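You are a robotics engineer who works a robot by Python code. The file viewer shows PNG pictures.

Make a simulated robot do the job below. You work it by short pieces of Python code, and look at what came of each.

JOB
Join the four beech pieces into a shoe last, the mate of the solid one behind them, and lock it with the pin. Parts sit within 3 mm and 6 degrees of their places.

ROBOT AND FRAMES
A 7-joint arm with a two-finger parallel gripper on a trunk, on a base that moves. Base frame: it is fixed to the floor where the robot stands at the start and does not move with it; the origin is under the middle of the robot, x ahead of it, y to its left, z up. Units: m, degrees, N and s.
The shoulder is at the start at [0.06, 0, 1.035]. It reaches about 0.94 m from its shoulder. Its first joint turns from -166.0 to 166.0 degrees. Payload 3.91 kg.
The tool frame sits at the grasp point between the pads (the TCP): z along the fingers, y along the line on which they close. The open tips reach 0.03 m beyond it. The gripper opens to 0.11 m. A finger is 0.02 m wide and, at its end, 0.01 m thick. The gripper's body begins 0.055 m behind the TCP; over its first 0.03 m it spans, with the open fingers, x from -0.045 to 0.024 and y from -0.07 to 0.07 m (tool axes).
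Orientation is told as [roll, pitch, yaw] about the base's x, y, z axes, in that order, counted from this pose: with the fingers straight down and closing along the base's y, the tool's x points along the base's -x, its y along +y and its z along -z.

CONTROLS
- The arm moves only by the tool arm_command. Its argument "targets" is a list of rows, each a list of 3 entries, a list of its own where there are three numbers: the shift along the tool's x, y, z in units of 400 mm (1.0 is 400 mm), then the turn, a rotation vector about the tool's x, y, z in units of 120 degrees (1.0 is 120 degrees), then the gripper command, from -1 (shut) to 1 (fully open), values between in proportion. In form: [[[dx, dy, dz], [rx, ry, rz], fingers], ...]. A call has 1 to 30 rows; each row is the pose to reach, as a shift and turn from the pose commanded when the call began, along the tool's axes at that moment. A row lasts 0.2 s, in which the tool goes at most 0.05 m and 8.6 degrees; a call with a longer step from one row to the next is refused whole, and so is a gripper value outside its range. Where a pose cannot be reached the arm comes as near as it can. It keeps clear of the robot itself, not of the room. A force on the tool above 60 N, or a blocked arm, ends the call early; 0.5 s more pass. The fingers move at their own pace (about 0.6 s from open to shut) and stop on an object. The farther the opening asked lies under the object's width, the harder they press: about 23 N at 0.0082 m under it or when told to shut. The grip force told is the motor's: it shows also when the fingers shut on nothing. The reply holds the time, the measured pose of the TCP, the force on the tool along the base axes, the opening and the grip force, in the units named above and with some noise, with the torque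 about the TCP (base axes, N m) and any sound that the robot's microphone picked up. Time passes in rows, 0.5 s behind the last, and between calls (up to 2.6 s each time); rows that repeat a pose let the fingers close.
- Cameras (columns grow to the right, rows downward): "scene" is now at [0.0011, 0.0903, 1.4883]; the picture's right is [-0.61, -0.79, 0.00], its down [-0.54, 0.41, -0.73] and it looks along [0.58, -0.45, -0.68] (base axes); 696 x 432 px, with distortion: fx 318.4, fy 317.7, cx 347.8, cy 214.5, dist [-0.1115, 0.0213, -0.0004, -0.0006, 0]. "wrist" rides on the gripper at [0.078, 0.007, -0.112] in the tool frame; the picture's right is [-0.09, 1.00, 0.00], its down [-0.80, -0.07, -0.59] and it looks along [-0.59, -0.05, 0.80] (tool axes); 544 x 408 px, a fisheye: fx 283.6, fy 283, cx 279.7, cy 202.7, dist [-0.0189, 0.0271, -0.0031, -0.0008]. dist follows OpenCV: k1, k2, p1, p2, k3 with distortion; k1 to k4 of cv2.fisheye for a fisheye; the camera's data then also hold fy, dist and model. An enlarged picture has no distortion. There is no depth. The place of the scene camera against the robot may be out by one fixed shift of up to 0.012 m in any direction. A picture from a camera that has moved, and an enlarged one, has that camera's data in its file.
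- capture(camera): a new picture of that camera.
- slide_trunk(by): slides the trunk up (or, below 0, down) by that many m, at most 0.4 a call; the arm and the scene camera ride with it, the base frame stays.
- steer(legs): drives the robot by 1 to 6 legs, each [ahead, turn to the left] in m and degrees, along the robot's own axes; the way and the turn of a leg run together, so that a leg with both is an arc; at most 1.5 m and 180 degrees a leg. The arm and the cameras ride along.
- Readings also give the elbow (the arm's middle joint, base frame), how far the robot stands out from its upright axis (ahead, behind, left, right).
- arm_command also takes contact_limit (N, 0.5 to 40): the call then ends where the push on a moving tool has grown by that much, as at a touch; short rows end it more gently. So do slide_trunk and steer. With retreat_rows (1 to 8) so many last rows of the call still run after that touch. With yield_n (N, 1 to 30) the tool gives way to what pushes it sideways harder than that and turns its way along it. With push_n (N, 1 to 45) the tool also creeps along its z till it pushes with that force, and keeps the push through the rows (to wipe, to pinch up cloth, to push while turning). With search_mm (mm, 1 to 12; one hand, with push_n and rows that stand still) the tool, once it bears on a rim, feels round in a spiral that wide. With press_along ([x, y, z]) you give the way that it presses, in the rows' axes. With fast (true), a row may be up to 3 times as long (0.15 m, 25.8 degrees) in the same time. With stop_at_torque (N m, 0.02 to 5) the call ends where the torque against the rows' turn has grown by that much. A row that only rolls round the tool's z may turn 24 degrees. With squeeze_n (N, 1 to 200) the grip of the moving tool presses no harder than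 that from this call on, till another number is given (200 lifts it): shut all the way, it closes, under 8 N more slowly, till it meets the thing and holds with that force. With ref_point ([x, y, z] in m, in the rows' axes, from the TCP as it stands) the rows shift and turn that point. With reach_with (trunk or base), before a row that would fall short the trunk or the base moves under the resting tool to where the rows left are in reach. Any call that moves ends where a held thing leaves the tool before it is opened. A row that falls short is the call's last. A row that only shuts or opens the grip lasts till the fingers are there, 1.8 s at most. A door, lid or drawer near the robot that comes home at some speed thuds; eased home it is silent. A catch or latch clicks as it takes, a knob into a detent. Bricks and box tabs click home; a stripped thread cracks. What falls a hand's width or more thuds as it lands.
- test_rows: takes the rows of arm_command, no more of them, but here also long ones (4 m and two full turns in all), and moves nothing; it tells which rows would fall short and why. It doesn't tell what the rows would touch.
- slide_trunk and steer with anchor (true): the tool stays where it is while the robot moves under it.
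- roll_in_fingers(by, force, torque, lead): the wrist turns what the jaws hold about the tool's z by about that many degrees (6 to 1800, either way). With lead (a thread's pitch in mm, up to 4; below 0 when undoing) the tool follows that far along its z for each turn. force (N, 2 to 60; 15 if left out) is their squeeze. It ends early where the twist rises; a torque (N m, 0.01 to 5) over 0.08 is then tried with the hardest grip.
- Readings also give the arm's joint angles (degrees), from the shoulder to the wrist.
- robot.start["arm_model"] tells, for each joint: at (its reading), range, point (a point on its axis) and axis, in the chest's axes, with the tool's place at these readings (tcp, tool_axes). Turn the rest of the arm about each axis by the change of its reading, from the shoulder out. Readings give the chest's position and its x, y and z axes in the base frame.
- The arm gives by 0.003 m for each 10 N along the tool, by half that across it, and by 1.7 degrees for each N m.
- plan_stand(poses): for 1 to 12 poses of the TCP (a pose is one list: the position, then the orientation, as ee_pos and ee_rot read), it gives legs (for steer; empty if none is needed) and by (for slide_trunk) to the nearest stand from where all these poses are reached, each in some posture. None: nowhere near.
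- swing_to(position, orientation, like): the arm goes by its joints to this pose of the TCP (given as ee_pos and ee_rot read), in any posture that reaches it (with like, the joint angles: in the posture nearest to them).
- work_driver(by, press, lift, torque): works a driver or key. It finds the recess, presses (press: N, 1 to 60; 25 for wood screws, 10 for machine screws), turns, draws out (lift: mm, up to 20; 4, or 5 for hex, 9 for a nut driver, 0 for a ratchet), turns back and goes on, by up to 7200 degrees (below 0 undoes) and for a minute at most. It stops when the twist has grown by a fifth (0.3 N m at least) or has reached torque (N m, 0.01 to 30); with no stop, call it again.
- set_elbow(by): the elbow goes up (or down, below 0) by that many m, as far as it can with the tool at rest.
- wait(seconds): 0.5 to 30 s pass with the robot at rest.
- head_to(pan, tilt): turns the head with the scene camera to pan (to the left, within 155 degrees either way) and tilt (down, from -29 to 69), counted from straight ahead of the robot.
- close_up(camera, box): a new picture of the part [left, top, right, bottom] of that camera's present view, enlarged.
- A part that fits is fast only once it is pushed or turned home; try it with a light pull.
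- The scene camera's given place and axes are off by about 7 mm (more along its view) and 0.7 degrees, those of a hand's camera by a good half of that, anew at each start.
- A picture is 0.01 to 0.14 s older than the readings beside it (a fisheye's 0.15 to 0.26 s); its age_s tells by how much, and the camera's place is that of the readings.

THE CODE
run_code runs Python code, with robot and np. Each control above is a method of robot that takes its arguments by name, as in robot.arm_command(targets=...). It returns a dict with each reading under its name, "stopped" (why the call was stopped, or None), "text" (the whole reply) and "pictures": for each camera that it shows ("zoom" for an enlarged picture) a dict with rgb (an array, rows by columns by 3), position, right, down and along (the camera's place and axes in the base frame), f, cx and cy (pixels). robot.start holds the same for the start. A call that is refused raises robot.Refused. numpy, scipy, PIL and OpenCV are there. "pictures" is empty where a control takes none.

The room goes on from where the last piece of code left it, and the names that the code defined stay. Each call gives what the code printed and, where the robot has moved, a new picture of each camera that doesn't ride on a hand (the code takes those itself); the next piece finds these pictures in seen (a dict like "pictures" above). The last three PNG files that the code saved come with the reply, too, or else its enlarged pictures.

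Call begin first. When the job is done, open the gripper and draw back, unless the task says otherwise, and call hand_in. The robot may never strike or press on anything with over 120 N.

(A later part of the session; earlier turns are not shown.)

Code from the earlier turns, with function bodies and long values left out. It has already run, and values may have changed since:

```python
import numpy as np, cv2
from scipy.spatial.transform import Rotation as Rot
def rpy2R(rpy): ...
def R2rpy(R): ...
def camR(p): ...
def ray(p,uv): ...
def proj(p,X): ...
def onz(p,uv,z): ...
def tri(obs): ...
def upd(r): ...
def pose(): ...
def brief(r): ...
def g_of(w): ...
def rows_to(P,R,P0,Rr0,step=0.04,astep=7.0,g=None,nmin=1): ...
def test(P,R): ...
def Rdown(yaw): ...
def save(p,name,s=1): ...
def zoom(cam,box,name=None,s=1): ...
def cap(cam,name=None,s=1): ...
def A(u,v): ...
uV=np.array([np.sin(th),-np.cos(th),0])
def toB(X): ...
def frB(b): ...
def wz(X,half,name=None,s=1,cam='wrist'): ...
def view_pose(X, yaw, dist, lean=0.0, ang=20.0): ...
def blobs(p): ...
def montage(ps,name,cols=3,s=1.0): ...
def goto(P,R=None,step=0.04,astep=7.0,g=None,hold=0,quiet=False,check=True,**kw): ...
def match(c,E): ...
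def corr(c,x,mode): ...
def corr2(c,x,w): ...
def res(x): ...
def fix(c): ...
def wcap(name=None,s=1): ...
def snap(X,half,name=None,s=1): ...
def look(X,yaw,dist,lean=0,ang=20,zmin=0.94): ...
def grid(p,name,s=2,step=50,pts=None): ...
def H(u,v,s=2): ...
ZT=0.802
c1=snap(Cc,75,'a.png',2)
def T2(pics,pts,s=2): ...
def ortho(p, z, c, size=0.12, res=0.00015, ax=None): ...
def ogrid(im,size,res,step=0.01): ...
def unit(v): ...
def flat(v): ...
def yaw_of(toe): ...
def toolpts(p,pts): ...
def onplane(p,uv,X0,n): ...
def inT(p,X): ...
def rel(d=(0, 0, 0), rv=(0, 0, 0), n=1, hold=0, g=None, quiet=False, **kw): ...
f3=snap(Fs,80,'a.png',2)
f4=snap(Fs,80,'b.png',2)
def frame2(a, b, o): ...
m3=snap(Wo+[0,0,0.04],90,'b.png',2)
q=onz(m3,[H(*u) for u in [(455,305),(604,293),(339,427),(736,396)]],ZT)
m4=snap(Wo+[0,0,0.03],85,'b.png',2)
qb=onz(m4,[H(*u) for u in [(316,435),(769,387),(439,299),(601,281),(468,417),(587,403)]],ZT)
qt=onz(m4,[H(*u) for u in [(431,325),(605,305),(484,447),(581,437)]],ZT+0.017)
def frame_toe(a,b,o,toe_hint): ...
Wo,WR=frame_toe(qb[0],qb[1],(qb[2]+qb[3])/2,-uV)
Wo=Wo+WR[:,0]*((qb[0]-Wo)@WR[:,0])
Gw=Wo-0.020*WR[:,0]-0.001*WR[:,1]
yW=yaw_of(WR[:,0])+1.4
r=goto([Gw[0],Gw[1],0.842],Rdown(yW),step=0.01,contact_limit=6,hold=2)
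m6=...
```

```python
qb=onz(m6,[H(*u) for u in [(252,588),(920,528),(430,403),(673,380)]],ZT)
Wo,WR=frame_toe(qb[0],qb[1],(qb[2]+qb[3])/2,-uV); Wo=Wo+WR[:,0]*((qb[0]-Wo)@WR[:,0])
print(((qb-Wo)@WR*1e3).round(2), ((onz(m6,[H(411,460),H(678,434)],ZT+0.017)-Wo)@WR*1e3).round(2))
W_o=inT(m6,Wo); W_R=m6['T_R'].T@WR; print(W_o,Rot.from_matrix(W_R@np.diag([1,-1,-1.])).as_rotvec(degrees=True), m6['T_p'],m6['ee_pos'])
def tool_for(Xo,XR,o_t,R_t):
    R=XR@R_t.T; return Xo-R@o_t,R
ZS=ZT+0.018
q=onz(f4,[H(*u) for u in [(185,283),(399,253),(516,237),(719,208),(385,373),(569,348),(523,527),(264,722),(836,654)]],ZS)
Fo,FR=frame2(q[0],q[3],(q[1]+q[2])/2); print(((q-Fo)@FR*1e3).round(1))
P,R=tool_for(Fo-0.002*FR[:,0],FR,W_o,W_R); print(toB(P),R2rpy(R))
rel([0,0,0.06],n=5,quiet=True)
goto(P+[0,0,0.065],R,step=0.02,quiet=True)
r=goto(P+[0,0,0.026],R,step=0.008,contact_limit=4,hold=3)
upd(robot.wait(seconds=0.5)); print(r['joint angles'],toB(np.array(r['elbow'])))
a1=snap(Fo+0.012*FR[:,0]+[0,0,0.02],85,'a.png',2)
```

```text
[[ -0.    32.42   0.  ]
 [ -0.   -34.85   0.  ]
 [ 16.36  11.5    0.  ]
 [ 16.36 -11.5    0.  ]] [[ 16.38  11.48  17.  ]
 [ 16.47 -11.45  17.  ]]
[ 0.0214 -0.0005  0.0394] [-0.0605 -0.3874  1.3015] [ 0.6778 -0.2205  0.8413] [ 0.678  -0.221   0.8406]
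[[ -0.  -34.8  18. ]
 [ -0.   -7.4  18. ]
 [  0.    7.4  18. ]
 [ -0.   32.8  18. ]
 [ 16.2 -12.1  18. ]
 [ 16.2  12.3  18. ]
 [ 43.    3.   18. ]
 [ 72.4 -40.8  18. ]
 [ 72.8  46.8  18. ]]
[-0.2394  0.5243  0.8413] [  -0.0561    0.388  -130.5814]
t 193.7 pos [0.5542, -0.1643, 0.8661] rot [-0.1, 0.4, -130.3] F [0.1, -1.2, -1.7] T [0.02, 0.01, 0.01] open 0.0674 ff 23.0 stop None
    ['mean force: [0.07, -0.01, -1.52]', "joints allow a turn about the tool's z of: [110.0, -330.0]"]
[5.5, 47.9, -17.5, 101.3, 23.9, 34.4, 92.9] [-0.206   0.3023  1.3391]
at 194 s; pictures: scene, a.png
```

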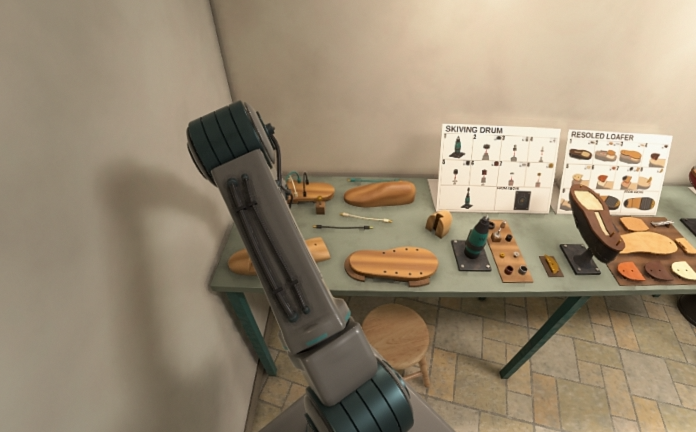

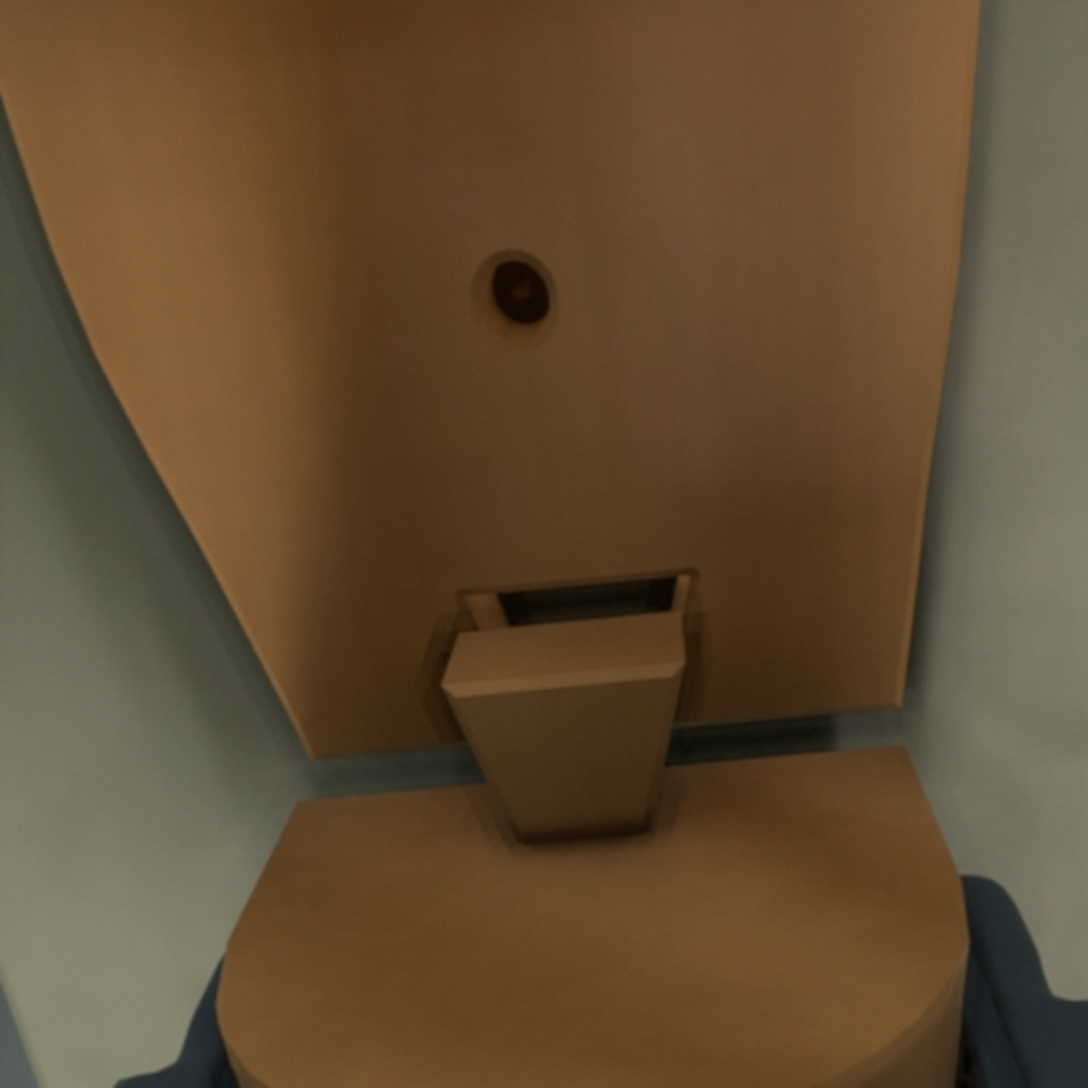

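```python
def held(p,o_t,R_t): return p['T_p']+p['T_R']@o_t, p['T_R']@R_t
Wh,WRh=held(a1,W_o,W_R); print('bottom above bench',(Wh[2]-ZT)*1e3)
qw=onplane(a1,[H(*u) for u in [(300,801),(905,747),(459,633),(681,612)]],Wh,WRh[:,2]); print(((qw-Wh)@WRh*1e3).round(2))
qf=onz(a1,[H(*u) for u in [(314,757),(902,706),(466,595),(692,573),(516,298)]],ZT+0.017); print(((qf-Wh)@WRh*1e3).round(2))
print(((qf-Fo)@FR*1e3).round(2))
print(Rot.from_matrix(WRh).as_euler('xyz',degrees=True))
```

```text
bottom above bench 25.89083399450587
[[  0.08  31.96   0.  ]
 [  0.04 -34.69   0.  ]
 [ 16.35  11.47   0.  ]
 [ 16.35 -11.52   0.  ]]
[[  1.77  31.61  -8.9 ]
 [  1.48 -35.7   -8.88]
 [ 17.83  11.33  -8.9 ]
 [ 17.87 -13.07  -8.9 ]
 [ 44.54   2.06  -8.91]]
[[  0.11  30.52  17.  ]
 [  0.11 -36.79  17.  ]
 [ 16.26  10.3   17.  ]
 [ 16.4  -14.1   17.  ]
 [ 43.     1.15  17.  ]]
[ 0.0182 -0.0296 48.3654]
at 194 s; pictures: none, as the robot has not moved
```

```python
rel(WRh@np.array([0.0009,-0.0008,-0.0055]),rv=[0,0,-0.2],n=3,hold=3,contact_limit=3)
upd(robot.wait(seconds=0.5))
a2=snap(Fo+0.008*FR[:,0]+[0,0,0.02],70,'a.png',2)
Wh,WRh=held(a2,W_o,W_R); print('bottom above bench',(Wh[2]-ZT)*1e3, ((Wh-Fo)@FR*1e3))
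```

```text
t 195.6 pos [0.5542, -0.1629, 0.861] rot [-0.1, 0.4, -130.3] F [-0.2, 0.1, -1.4] T [-0.02, 0.04, 0.0] open 0.0674 ff 23.3 stop None
    ['mean force: [-0.03, 0.16, -1.46]', "joints allow a turn about the tool's z of: [110.0, -330.0]"]
bottom above bench 20.236009923335295 [-0.7135 -0.7595 20.236 ]
at 196 s; pictures: scene, a.png
```

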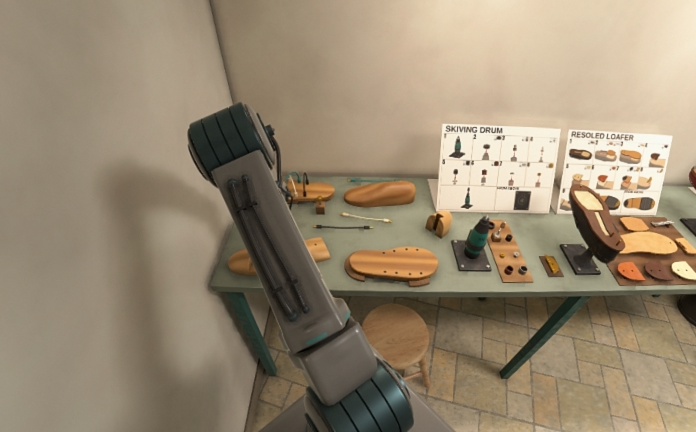

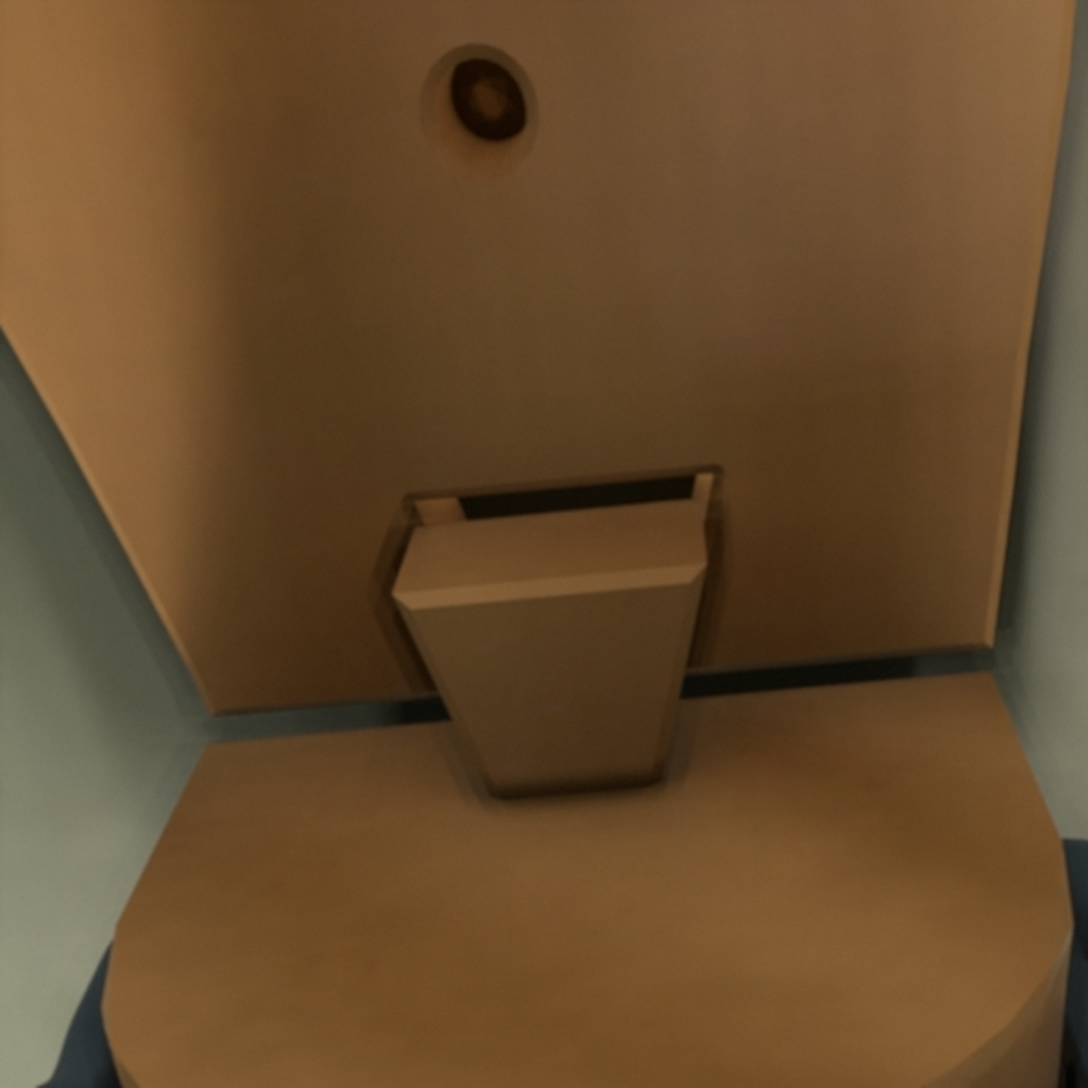

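```python
qw=onplane(a2,[H(*u) for u in [(206,745),(993,672),(414,528),(702,499)]],Wh,WRh[:,2]); print(((qw-Wh)@WRh*1e3).round(2))
qf=onz(a2,[H(*u) for u in [(214,716),(994,646),(413,501),(715,473),(479,112)]],ZT+0.017); print(((qf-Wh)@WRh*1e3).round(2))
```

```text
[[  0.01  32.32   0.  ]
 [  0.21 -34.85  -0.  ]
 [ 16.28  11.58   0.  ]
 [ 16.42 -11.54   0.  ]]
[[  1.3   31.93  -3.24]
 [  1.26 -35.42  -3.23]
 [ 17.53  11.77  -3.23]
 [ 17.47 -12.76  -3.23]
 [ 43.98   2.49  -3.22]]
at 196 s; pictures: none, as the robot has not moved
```

```python
rel(WRh@np.array([0.0004,-0.0005,0]),n=1,hold=2,quiet=True)
r=rel([0,0,-0.008],n=8,contact_limit=4,hold=2)
a3=snap(Fo+0.008*FR[:,0]+[0,0,0.02],70,'a.png',2)
Wh,WRh=held(a3,W_o,W_R); print('bottom above bench',(Wh[2]-ZT)*1e3, ((Wh-Fo)@FR*1e3))
```

```text
t 199.0 pos [0.5552, -0.1633, 0.8534] rot [-0.1, -0.1, -130.4] F [-0.1, -0.3, -1.2] T [-0.01, -0.02, 0.02] open 0.0674 ff 22.6 stop None
    ['mean force: [-0.27, 0.06, -1.66]', "joints allow a turn about the tool's z of: [110.0, -330.0]"]
bottom above bench 11.940352738368132 [-0.4383 -1.9051 11.9404]
at 199 s; pictures: scene, a.png
```

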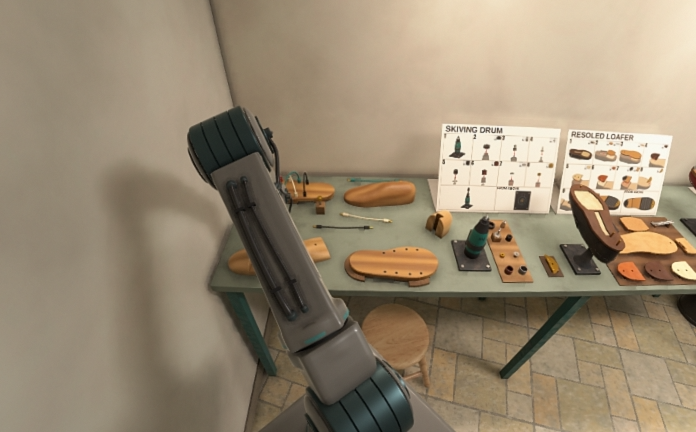

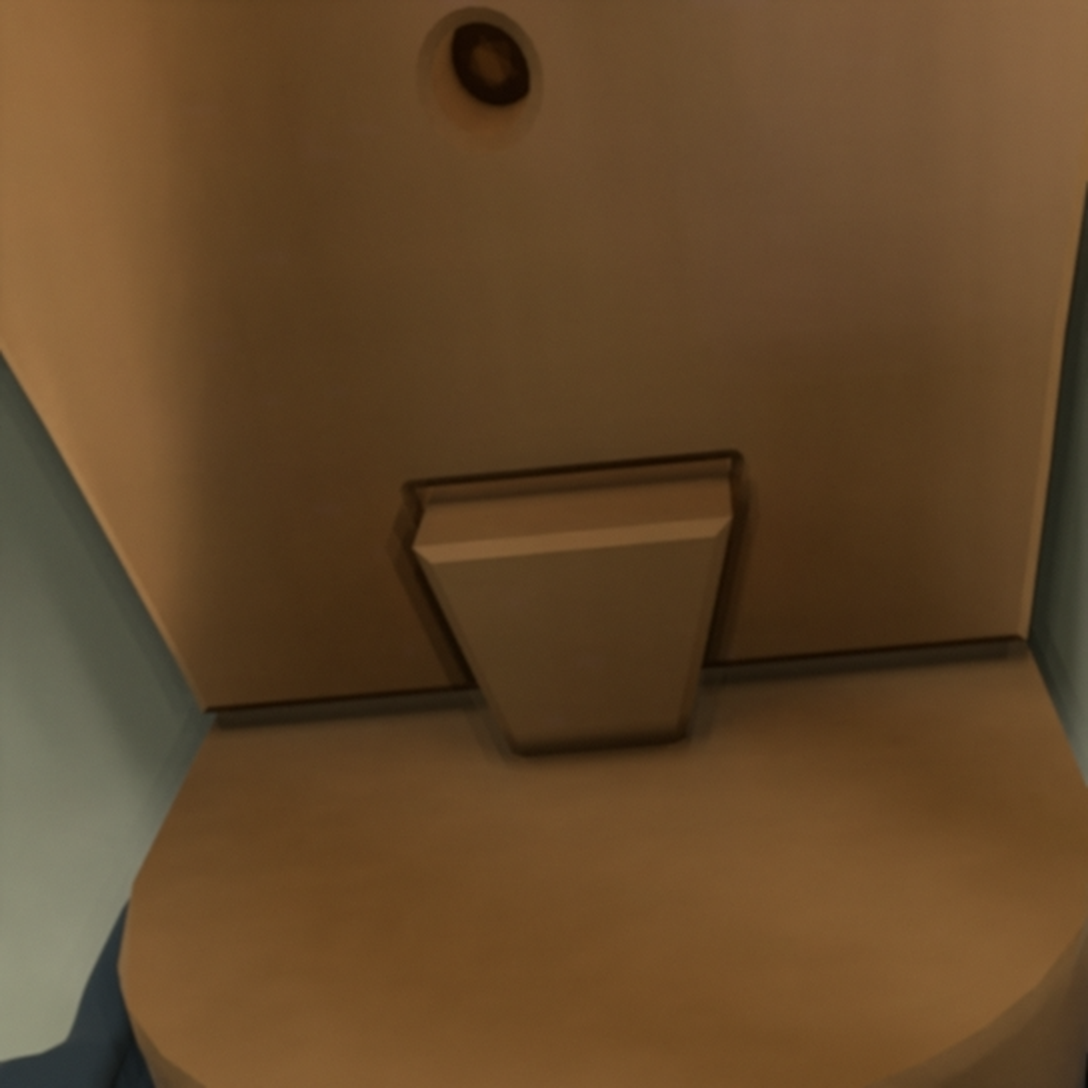

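```python
r=rel([0,0,-0.016],n=14,contact_limit=5)
r=upd(robot.wait(seconds=0.6)); brief(r)
a4=snap(Fo+0.008*FR[:,0]+[0,0,0.02],70,'a.png',2)
Wh,WRh=held(a4,W_o,W_R); print('bottom above bench',(Wh[2]-ZT)*1e3, ((Wh-Fo)@FR*1e3))
```

```text
t 202.4 pos [0.5549, -0.1648, 0.8401] rot [0.0, 0.2, -130.4] F [0.6, -0.2, -0.6] T [0.01, 0.03, 0.02] open 0.0674 ff 22.7 stop stopped in row 14: the force on the tool changed by as much as was asked; the commanded pose now lies on the row's line, as far along as the tool got
    ["joints allow a turn about the tool's z of: [110.0, -330.0]", "stopped in row 14: the force on the tool changed by as much as was asked; the commanded pose now lies on the row's line, as far along as the tool got"]
t 203.0 pos [0.5549, -0.1648, 0.8401] rot [0.0, 0.2, -130.4] F [1.3, -0.5, -0.9] T [0.03, -0.02, -0.05] open 0.0674 ff 22.7 stop None
    ['mean force: [0.36, -0.55, 0.02]']
bottom above bench -0.9804545540039733 [-0.847  -2.3596 -0.9805]
at 203 s; pictures: scene, a.png
```

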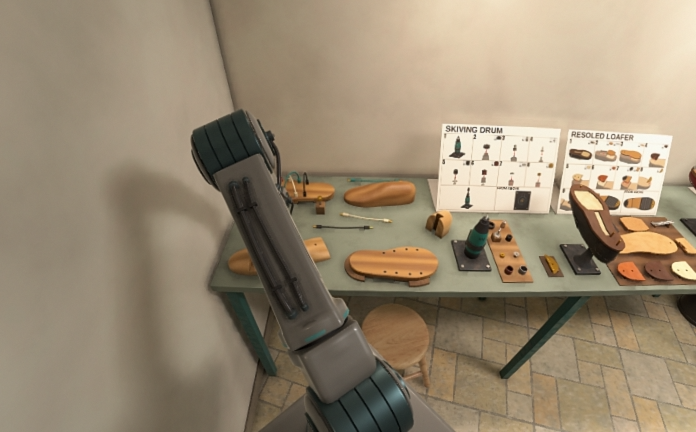

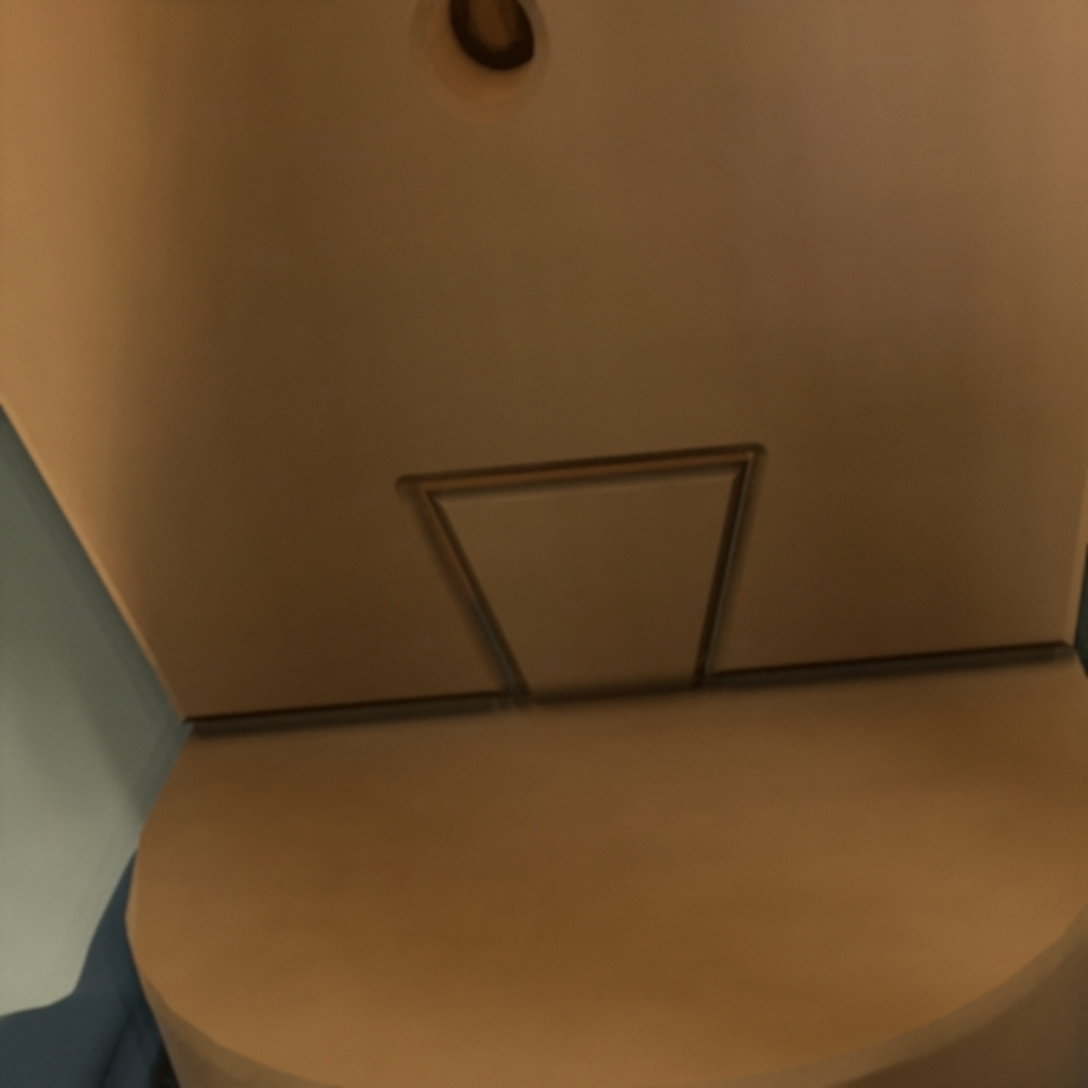

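```python
rel(g=g_of(0.085),n=1,hold=3)
rel([0,0,0.09],n=9,hold=2)
upd(robot.wait(seconds=0.5))
a5=snap(Fo+0.02*FR[:,0]+[0,0,0.02],100,'a.png',2)
goto(frB([-0.22,0.53,0.96]),Rdown(-60),quiet=True)
look(frB([-0.25,0.53,0.84]),-35,0.26,-15,25,zmin=0.92); a6=snap(frB([-0.245,0.53,0.83]),130,'b.png',2)
```

```text
t 204.3 pos [0.5549, -0.1648, 0.8399] rot [0.0, 0.2, -130.4] F [-0.9, 0.0, 0.1] T [0.02, -0.03, 0.01] open 0.085 ff 0.3 stop None
    ['mean force: [-0.1, -0.01, -0.05]', "joints allow a turn about the tool's z of: [110.0, -330.0]"]
t 206.6 pos [0.5558, -0.1631, 0.9306] rot [0.0, 0.2, -130.4] F [0.6, -0.1, 0.7] T [0.03, 0.01, -0.02] open 0.085 ff 0.1 stop None
    ['mean force: [0.04, 0.08, 0.17]', "joints allow a turn about the tool's z of: [110.0, -330.0]"]
at [-0.2365  0.4683  0.9512] [6.8, 27.4, -7.7, 123.0, -8.4, 15.8, 29.5]
at 212 s; pictures: scene, a.png, b.png
```

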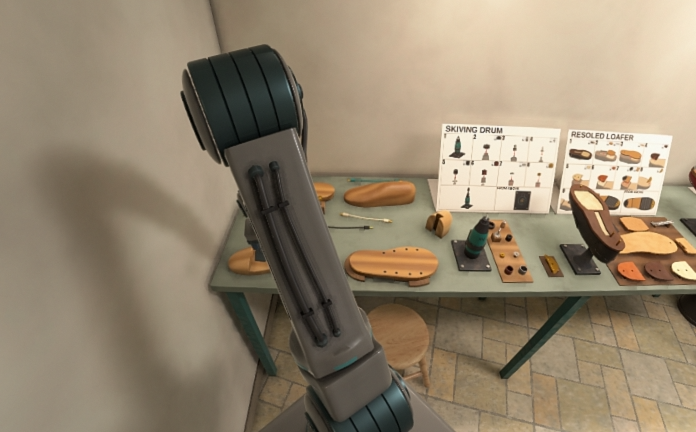

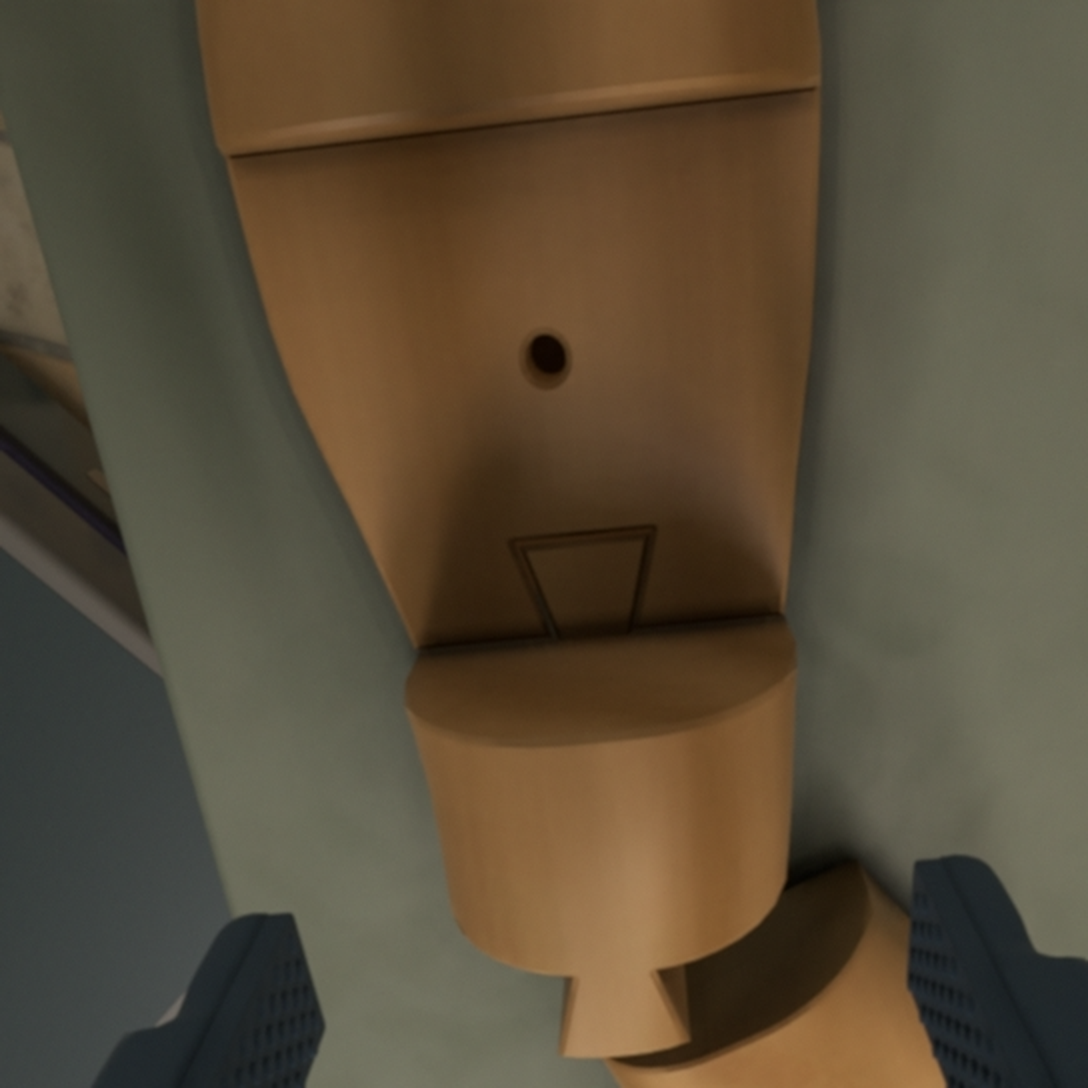

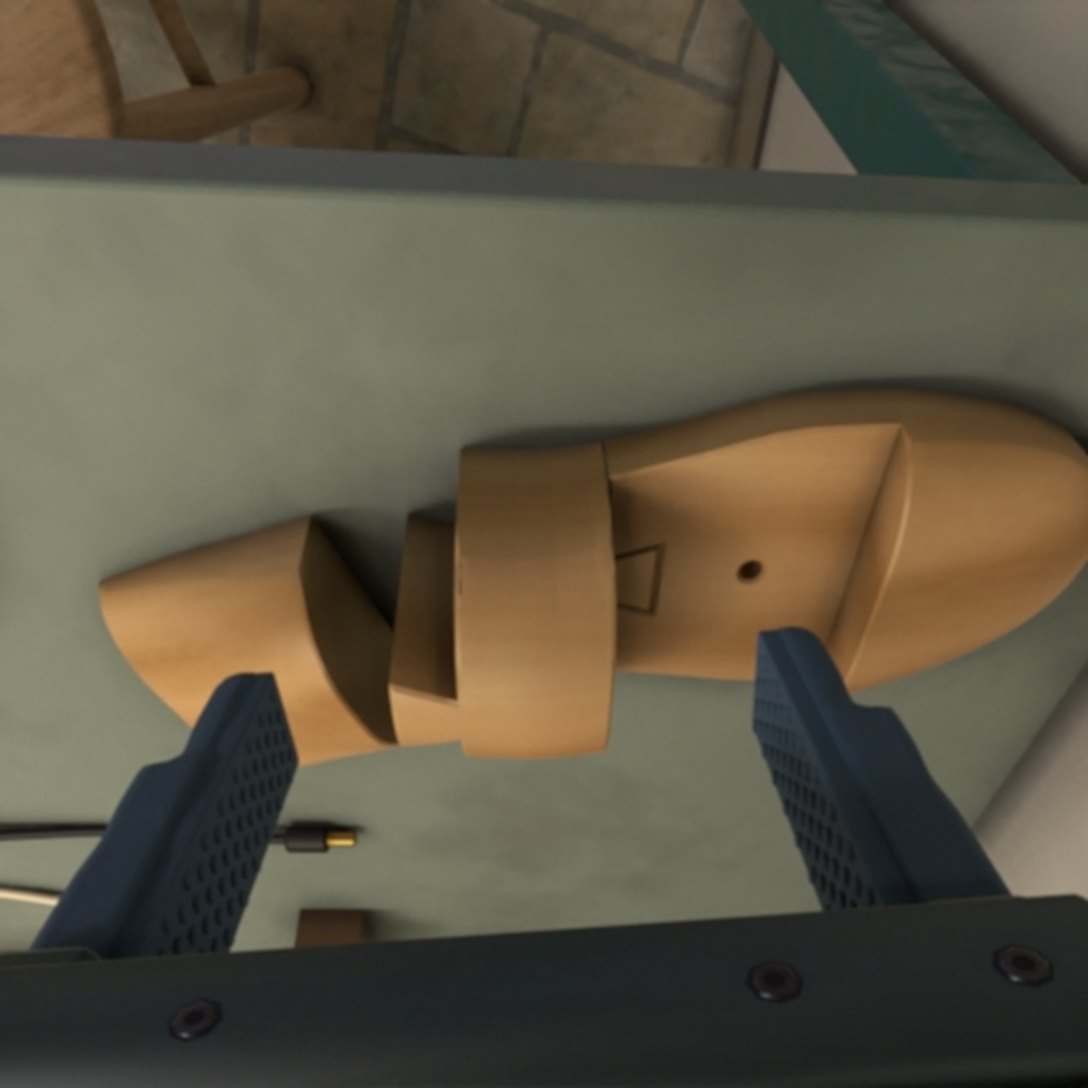

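```python
ctoe=frB([0.925,0.379,0]); Gc=frB([-0.1599,0.5634,0.802]); yC=yaw_of(ctoe)+1.4; print(yC)
goto(frB([-0.19,0.53,0.98]),Rdown(10),quiet=True,g=1)
r=goto([Gc[0],Gc[1],0.925],Rdown(yC),hold=3); upd(robot.wait(seconds=0.5)); print(r['joint angles'])
c4=snap(Gc+[0,0,0.02],90,'a.png',2)
r=goto(np.array([Gc[0],Gc[1],0.93])-0.075*ctoe-0.0*uV,Rdown(yC),hold=3,quiet=True); upd(robot.wait(seconds=0.5))
c5=snap(Gc+[0,0,0.02],100,'b.png',2)
```

```text
72.68037103566238
t 216.2 pos [0.5322, -0.249, 0.9245] rot [0.1, -0.2, 72.6] F [-0.1, -0.1, 0.0] T [0.02, 0.0, 0.0] open 0.1097 ff 0.2 stop None
    ['mean force: [-0.12, 0.01, 0.26]', "joints allow a turn about the tool's z of: [320.0, -120.0]"]
[48.2, 45.1, 28.5, 98.5, -28.9, 44.1, -78.2]
at 219 s; pictures: scene, a.png, b.png
```

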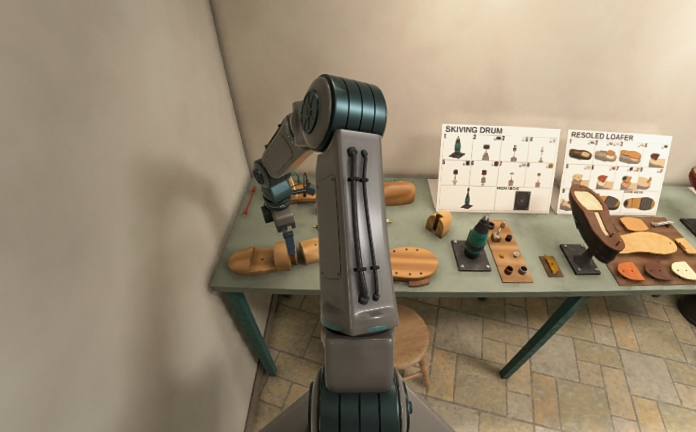

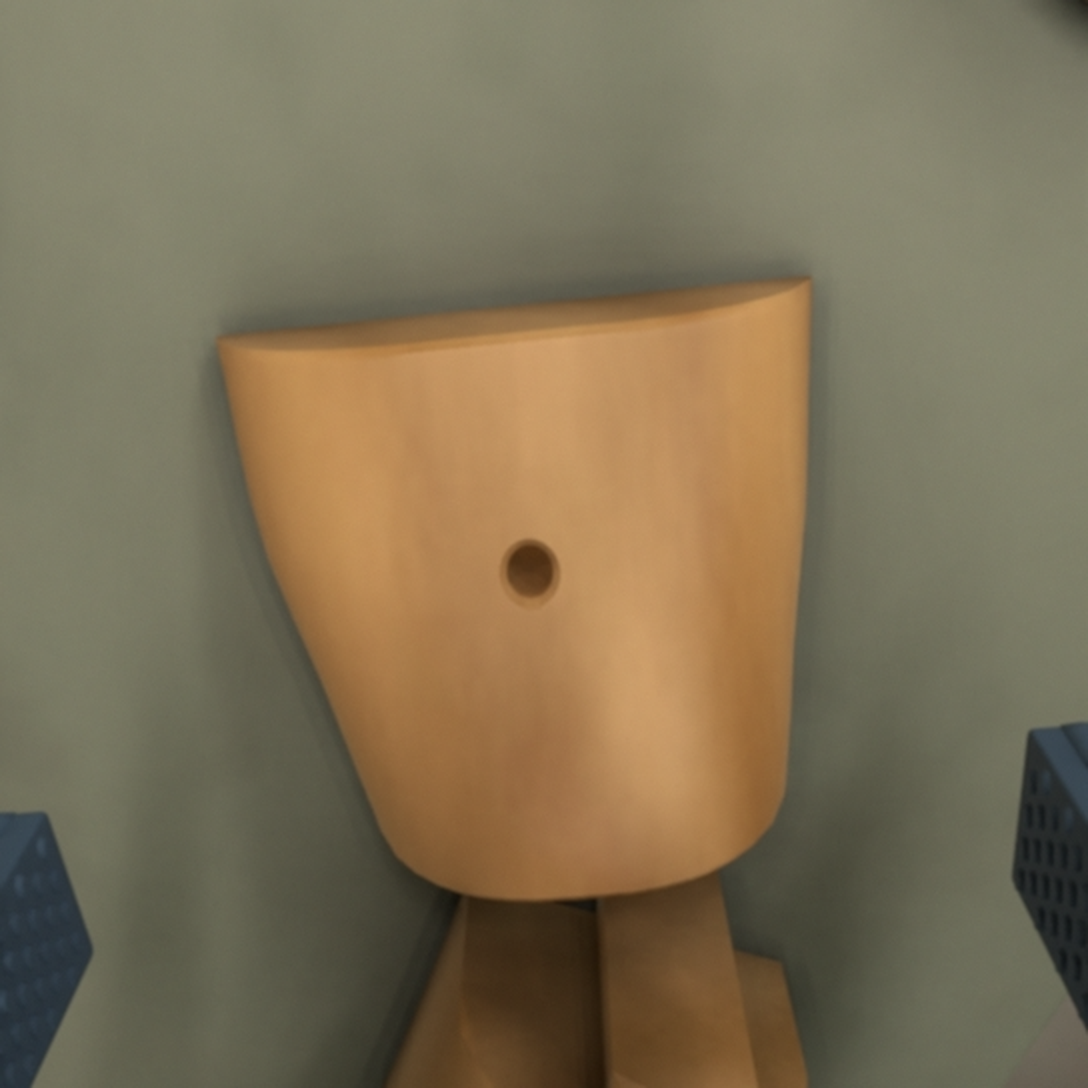

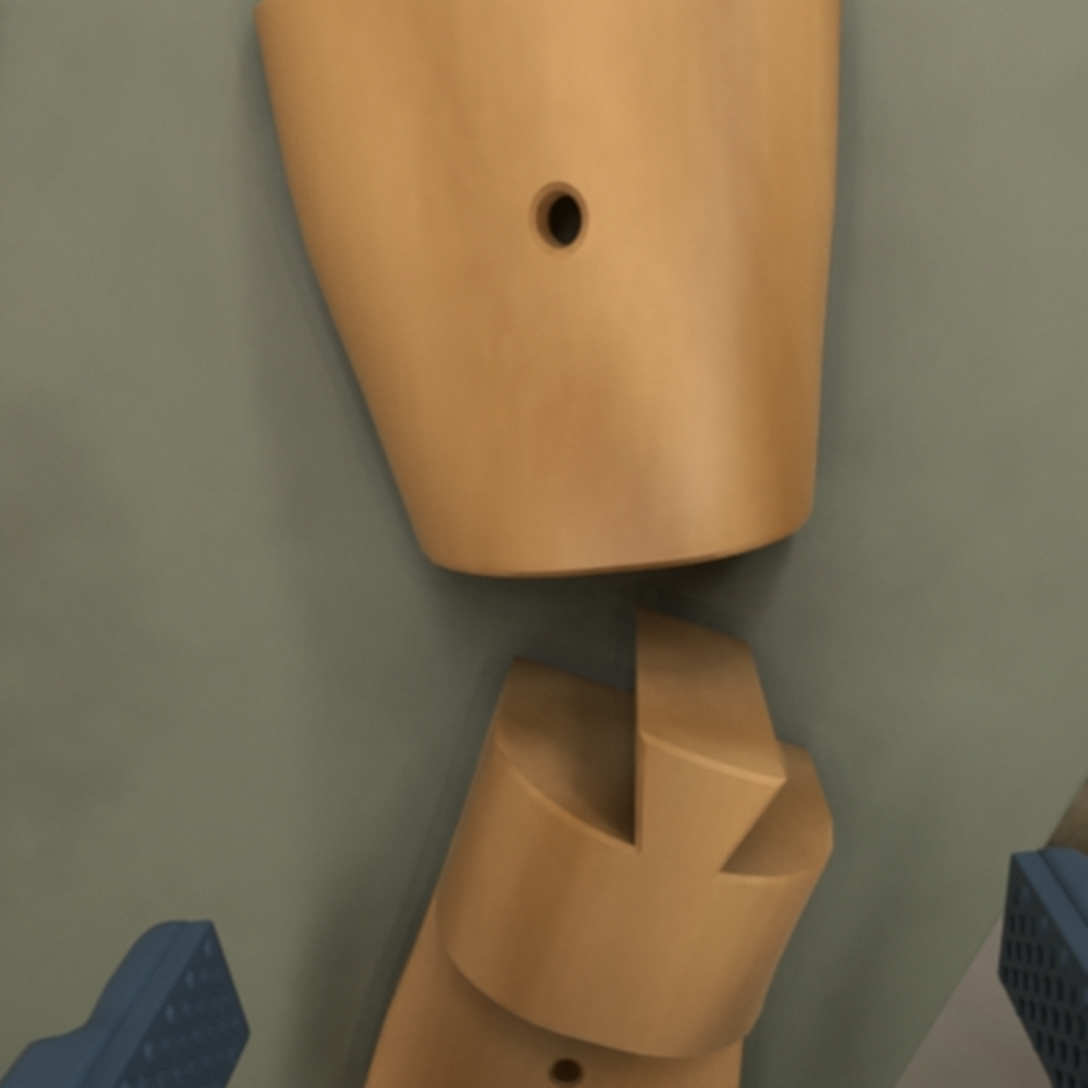

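```python
CP2=T2((c4,c5),dict(hole=[(530,573),(559,217)],fl=[(218,341),(255,9)]))
qb=onz(c4,[H(218,341),H(812,277)],ZT)
Co,CR=frame_toe(qb[0],qb[1],(qb[0]+qb[1])/2,ctoe); print('yaw',yaw_of(CR[:,0]),toB(Co)); print(((qb-Co)@CR*1e3).round(2))
for k,X in CP2.items(): print(k,((X-Co)@CR*1e3).round(2))
print('cam',((c4['position']-Co)@CR*1e3).round(1),((c5['position']-Co)@CR*1e3).round(1))
for zz in (0.027,0.030): print(zz,((onz(c4,H(530,573),ZT+zz)-Co)@CR*1e3).round(2),((onz(c5,H(559,217),ZT+zz)-Co)@CR*1e3).round(2))
for zz in (0.045,0.055): print(zz,'rear top',((onz(c4,H(560,900),ZT+zz)-Co)@CR*1e3).round(2),((onz(c5,H(560,576),ZT+zz)-Co)@CR*1e3).round(2))
# forepart step from a5
q=onz(a5,[H(*u) for u in [(229,156),(820,87),(546,360),(419,650),(784,613)]],ZS); print('step',((q-Fo)@FR*1e3).round(2),((a5['position']-Fo)@FR*1e3).round(1))
```

```text
hole [-0.152   0.5672  0.8283] [0.0011 0.0011]
fl [-0.1417  0.6197  0.7984] [0.0011 0.0011]
yaw 71.65507605594638 [-0.1243  0.5794  0.802 ]
[[ -0.   44.2   0. ]
 [ -0.  -44.2   0. ]]
hole [-30.31  -0.54  26.3 ]
fl [-0.6  43.92 -3.58]
cam [ 40.7  -8.8 234.2] [-33.1 -11.2 239.8]
0.027 [-30.09   0.51  27.  ] [-30.32  -1.66  27.  ]
0.03 [-29.07   0.37  30.  ] [-30.36  -1.79  30.  ]
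0.045 rear top [-74.78   0.7   45.  ] [-74.88   3.04  45.  ]
0.055 rear top [-68.68   0.2   55.  ] [-72.74   2.31  55.  ]
step [[ 72.13  44.05  18.  ]
 [ 72.69 -43.17  18.  ]
 [ 42.79   0.55  18.  ]
 [ -0.16  29.54  18.  ]
 [  0.56 -37.53  18.  ]] [ 57.4 -12.1 240.8]
at 219 s; pictures: none, as the robot has not moved
```

```python
q=onz(c1,[H(638,319),H(191,527)],ZT); print('cap c1',((q-Co)@CR*1e3).round(2), (q[1]-q[0])@CR[:,0])
q=onz(a6,[H(311,517),H(100,585)],ZT); print('cap a6',((q-Co)@CR*1e3).round(2), (q[1]-q[0])@CR[:,0])
q=onz(a6,[H(610,477),H(901,423),H(750,571)],ZS-0.0005); print('step a6',((q-Fo)@FR*1e3).round(2))
q=onz(a6,[H(604,444),H(462,449),H(411,512)],ZT); print('waist a6',((q-Fo)@FR*1e3).round(2))
q=onz(f3,[H(58,583),H(93,650),H(147,759),H(524,299),H(353,577)],ZS-0.0005); print('step f3',((q-Fo)@FR*1e3).round(2))
# the outline of the cap against the outline of the step
A1=ogrid(ortho(c4,ZT,Co-0.035*CR[:,0],0.11,0.00016,CR[:,0]),0.11,0.00016)
A2=ogrid(ortho(a5,ZS,Fo+0.0374*FR[:,0]+0.0004*FR[:,1],0.11,0.00016,FR[:,0]),0.11,0.00016)
montage([A1,A2],'a.png',2)
```

```text
cap c1 [[-73.41 -37.18   0.  ]
 [ -0.33 -43.77   0.  ]] 0.07308259209840606
cap a6 [[-76.16 -40.62   0.  ]
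 [ -3.83 -46.49   0.  ]] 0.07232899499762713
step a6 [[-0.44 32.81 17.5 ]
 [72.08 47.5  17.5 ]
 [42.66  2.87 17.5 ]]
waist a6 [[ -0.57  32.15   0.  ]
 [-39.55  30.76   0.  ]
 [-55.26  11.26   0.  ]]
step f3 [[  2.53  11.02  17.5 ]
 [  2.85  -3.81  17.5 ]
 [  2.97 -31.35  17.5 ]
 [ 74.58  49.53  17.5 ]
 [ 44.66   5.22  17.5 ]]
at 219 s; pictures: a.png
```

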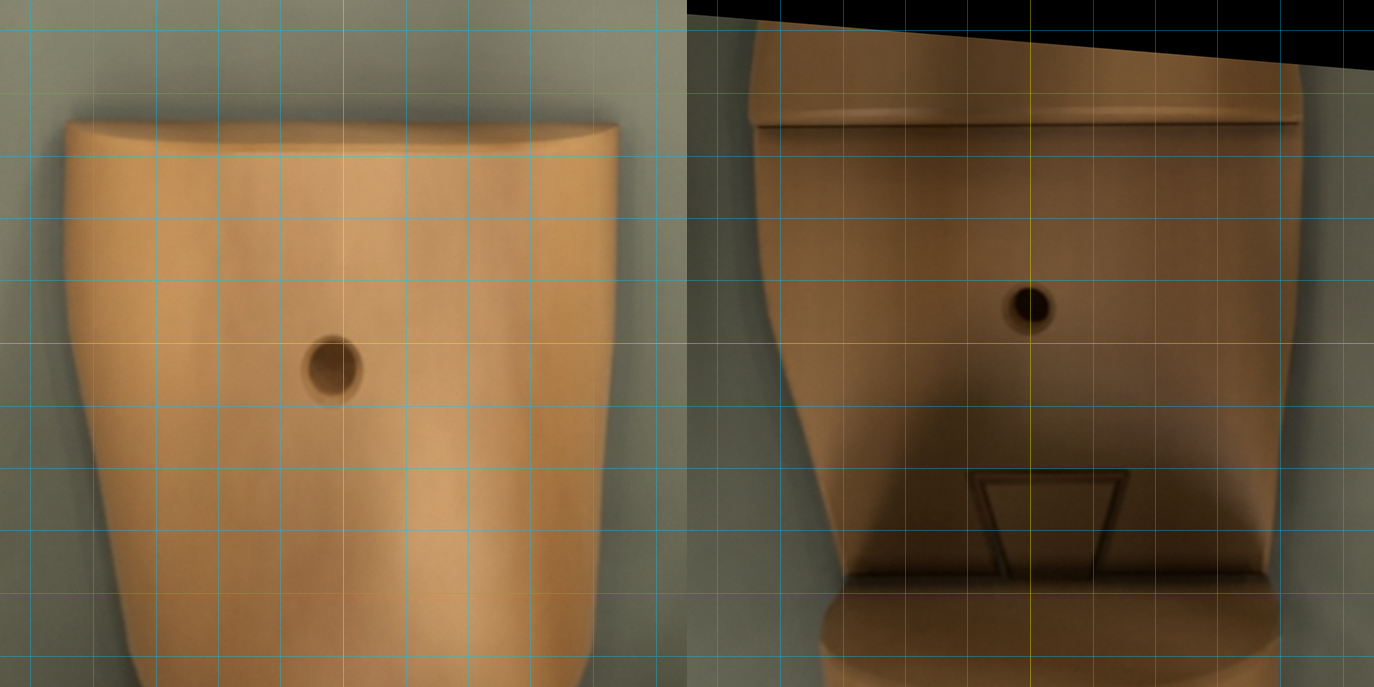

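```python
Gc=Co-0.037*CR[:,0]-0.0005*CR[:,1]; yC=yaw_of(CR[:,0])+1.4
goto([Gc[0],Gc[1],0.92],Rdown(yC),quiet=True)
goto([Gc[0],Gc[1],0.87],Rdown(yC),step=0.012,contact_limit=5,quiet=True)
r=goto([Gc[0],Gc[1],0.84],Rdown(yC),step=0.008,contact_limit=5,hold=2)
assert not r['stopped']
r=rel([0,0,-0.014],n=10,contact_limit=3)
rel([0,0,0.001],hold=2)
c6=snap(Co-0.012*CR[:,0]+[0,0,0.01],110,'a.png',2)
rel(g=-1,n=1,hold=4); upd(robot.wait(seconds=0.5))
c7=snap(Co-0.012*CR[:,0]+[0,0,0.01],110,'b.png',2)
```

```text
t 223.6 pos [0.5306, -0.2527, 0.8384] rot [0.4, 0.4, 72.9] F [0.0, 0.6, 0.0] T [0.02, 0.02, -0.03] open 0.1097 ff 0.1 stop None
    ['mean force: [-0.3, -0.25, -0.03]', "joints allow a turn about the tool's z of: [320.0, -120.0]"]
t 225.8 pos [0.5317, -0.2512, 0.8293] rot [0.3, 0.3, 72.9] F [0.4, -0.9, 0.9] T [0.01, -0.03, -0.04] open 0.1097 ff 0.0 stop stopped in row 8: the force on the tool changed by as much as was asked; the commanded pose now lies on the row's line, as far along as the tool got
    ["joints allow a turn about the tool's z of: [320.0, -120.0]", "stopped in row 8: the force on the tool changed by as much as was asked; the commanded pose now lies on the row's line, as far along as the tool got"]
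t 226.4 pos [0.5321, -0.2502, 0.8326] rot [0.4, 0.3, 72.9] F [-0.6, 0.5, -0.7] T [-0.02, -0.02, -0.01] open 0.1097 ff 0.1 stop None
    ['mean force: [-0.04, -0.04, -0.43]', "joints allow a turn about the tool's z of: [320.0, -120.0]"]
t 227.8 pos [0.5319, -0.2506, 0.8326] rot [0.4, 0.1, 72.9] F [0.1, 0.2, 0.2] T [0.01, 0.06, 0.0] open 0.0869 ff 22.4 stop None
    ['mean force: [0.18, 0.03, 0.29]', "joints allow a turn about the tool's z of: [320.0, -120.0]"]
at 228 s; pictures: scene, a.png, b.png
```

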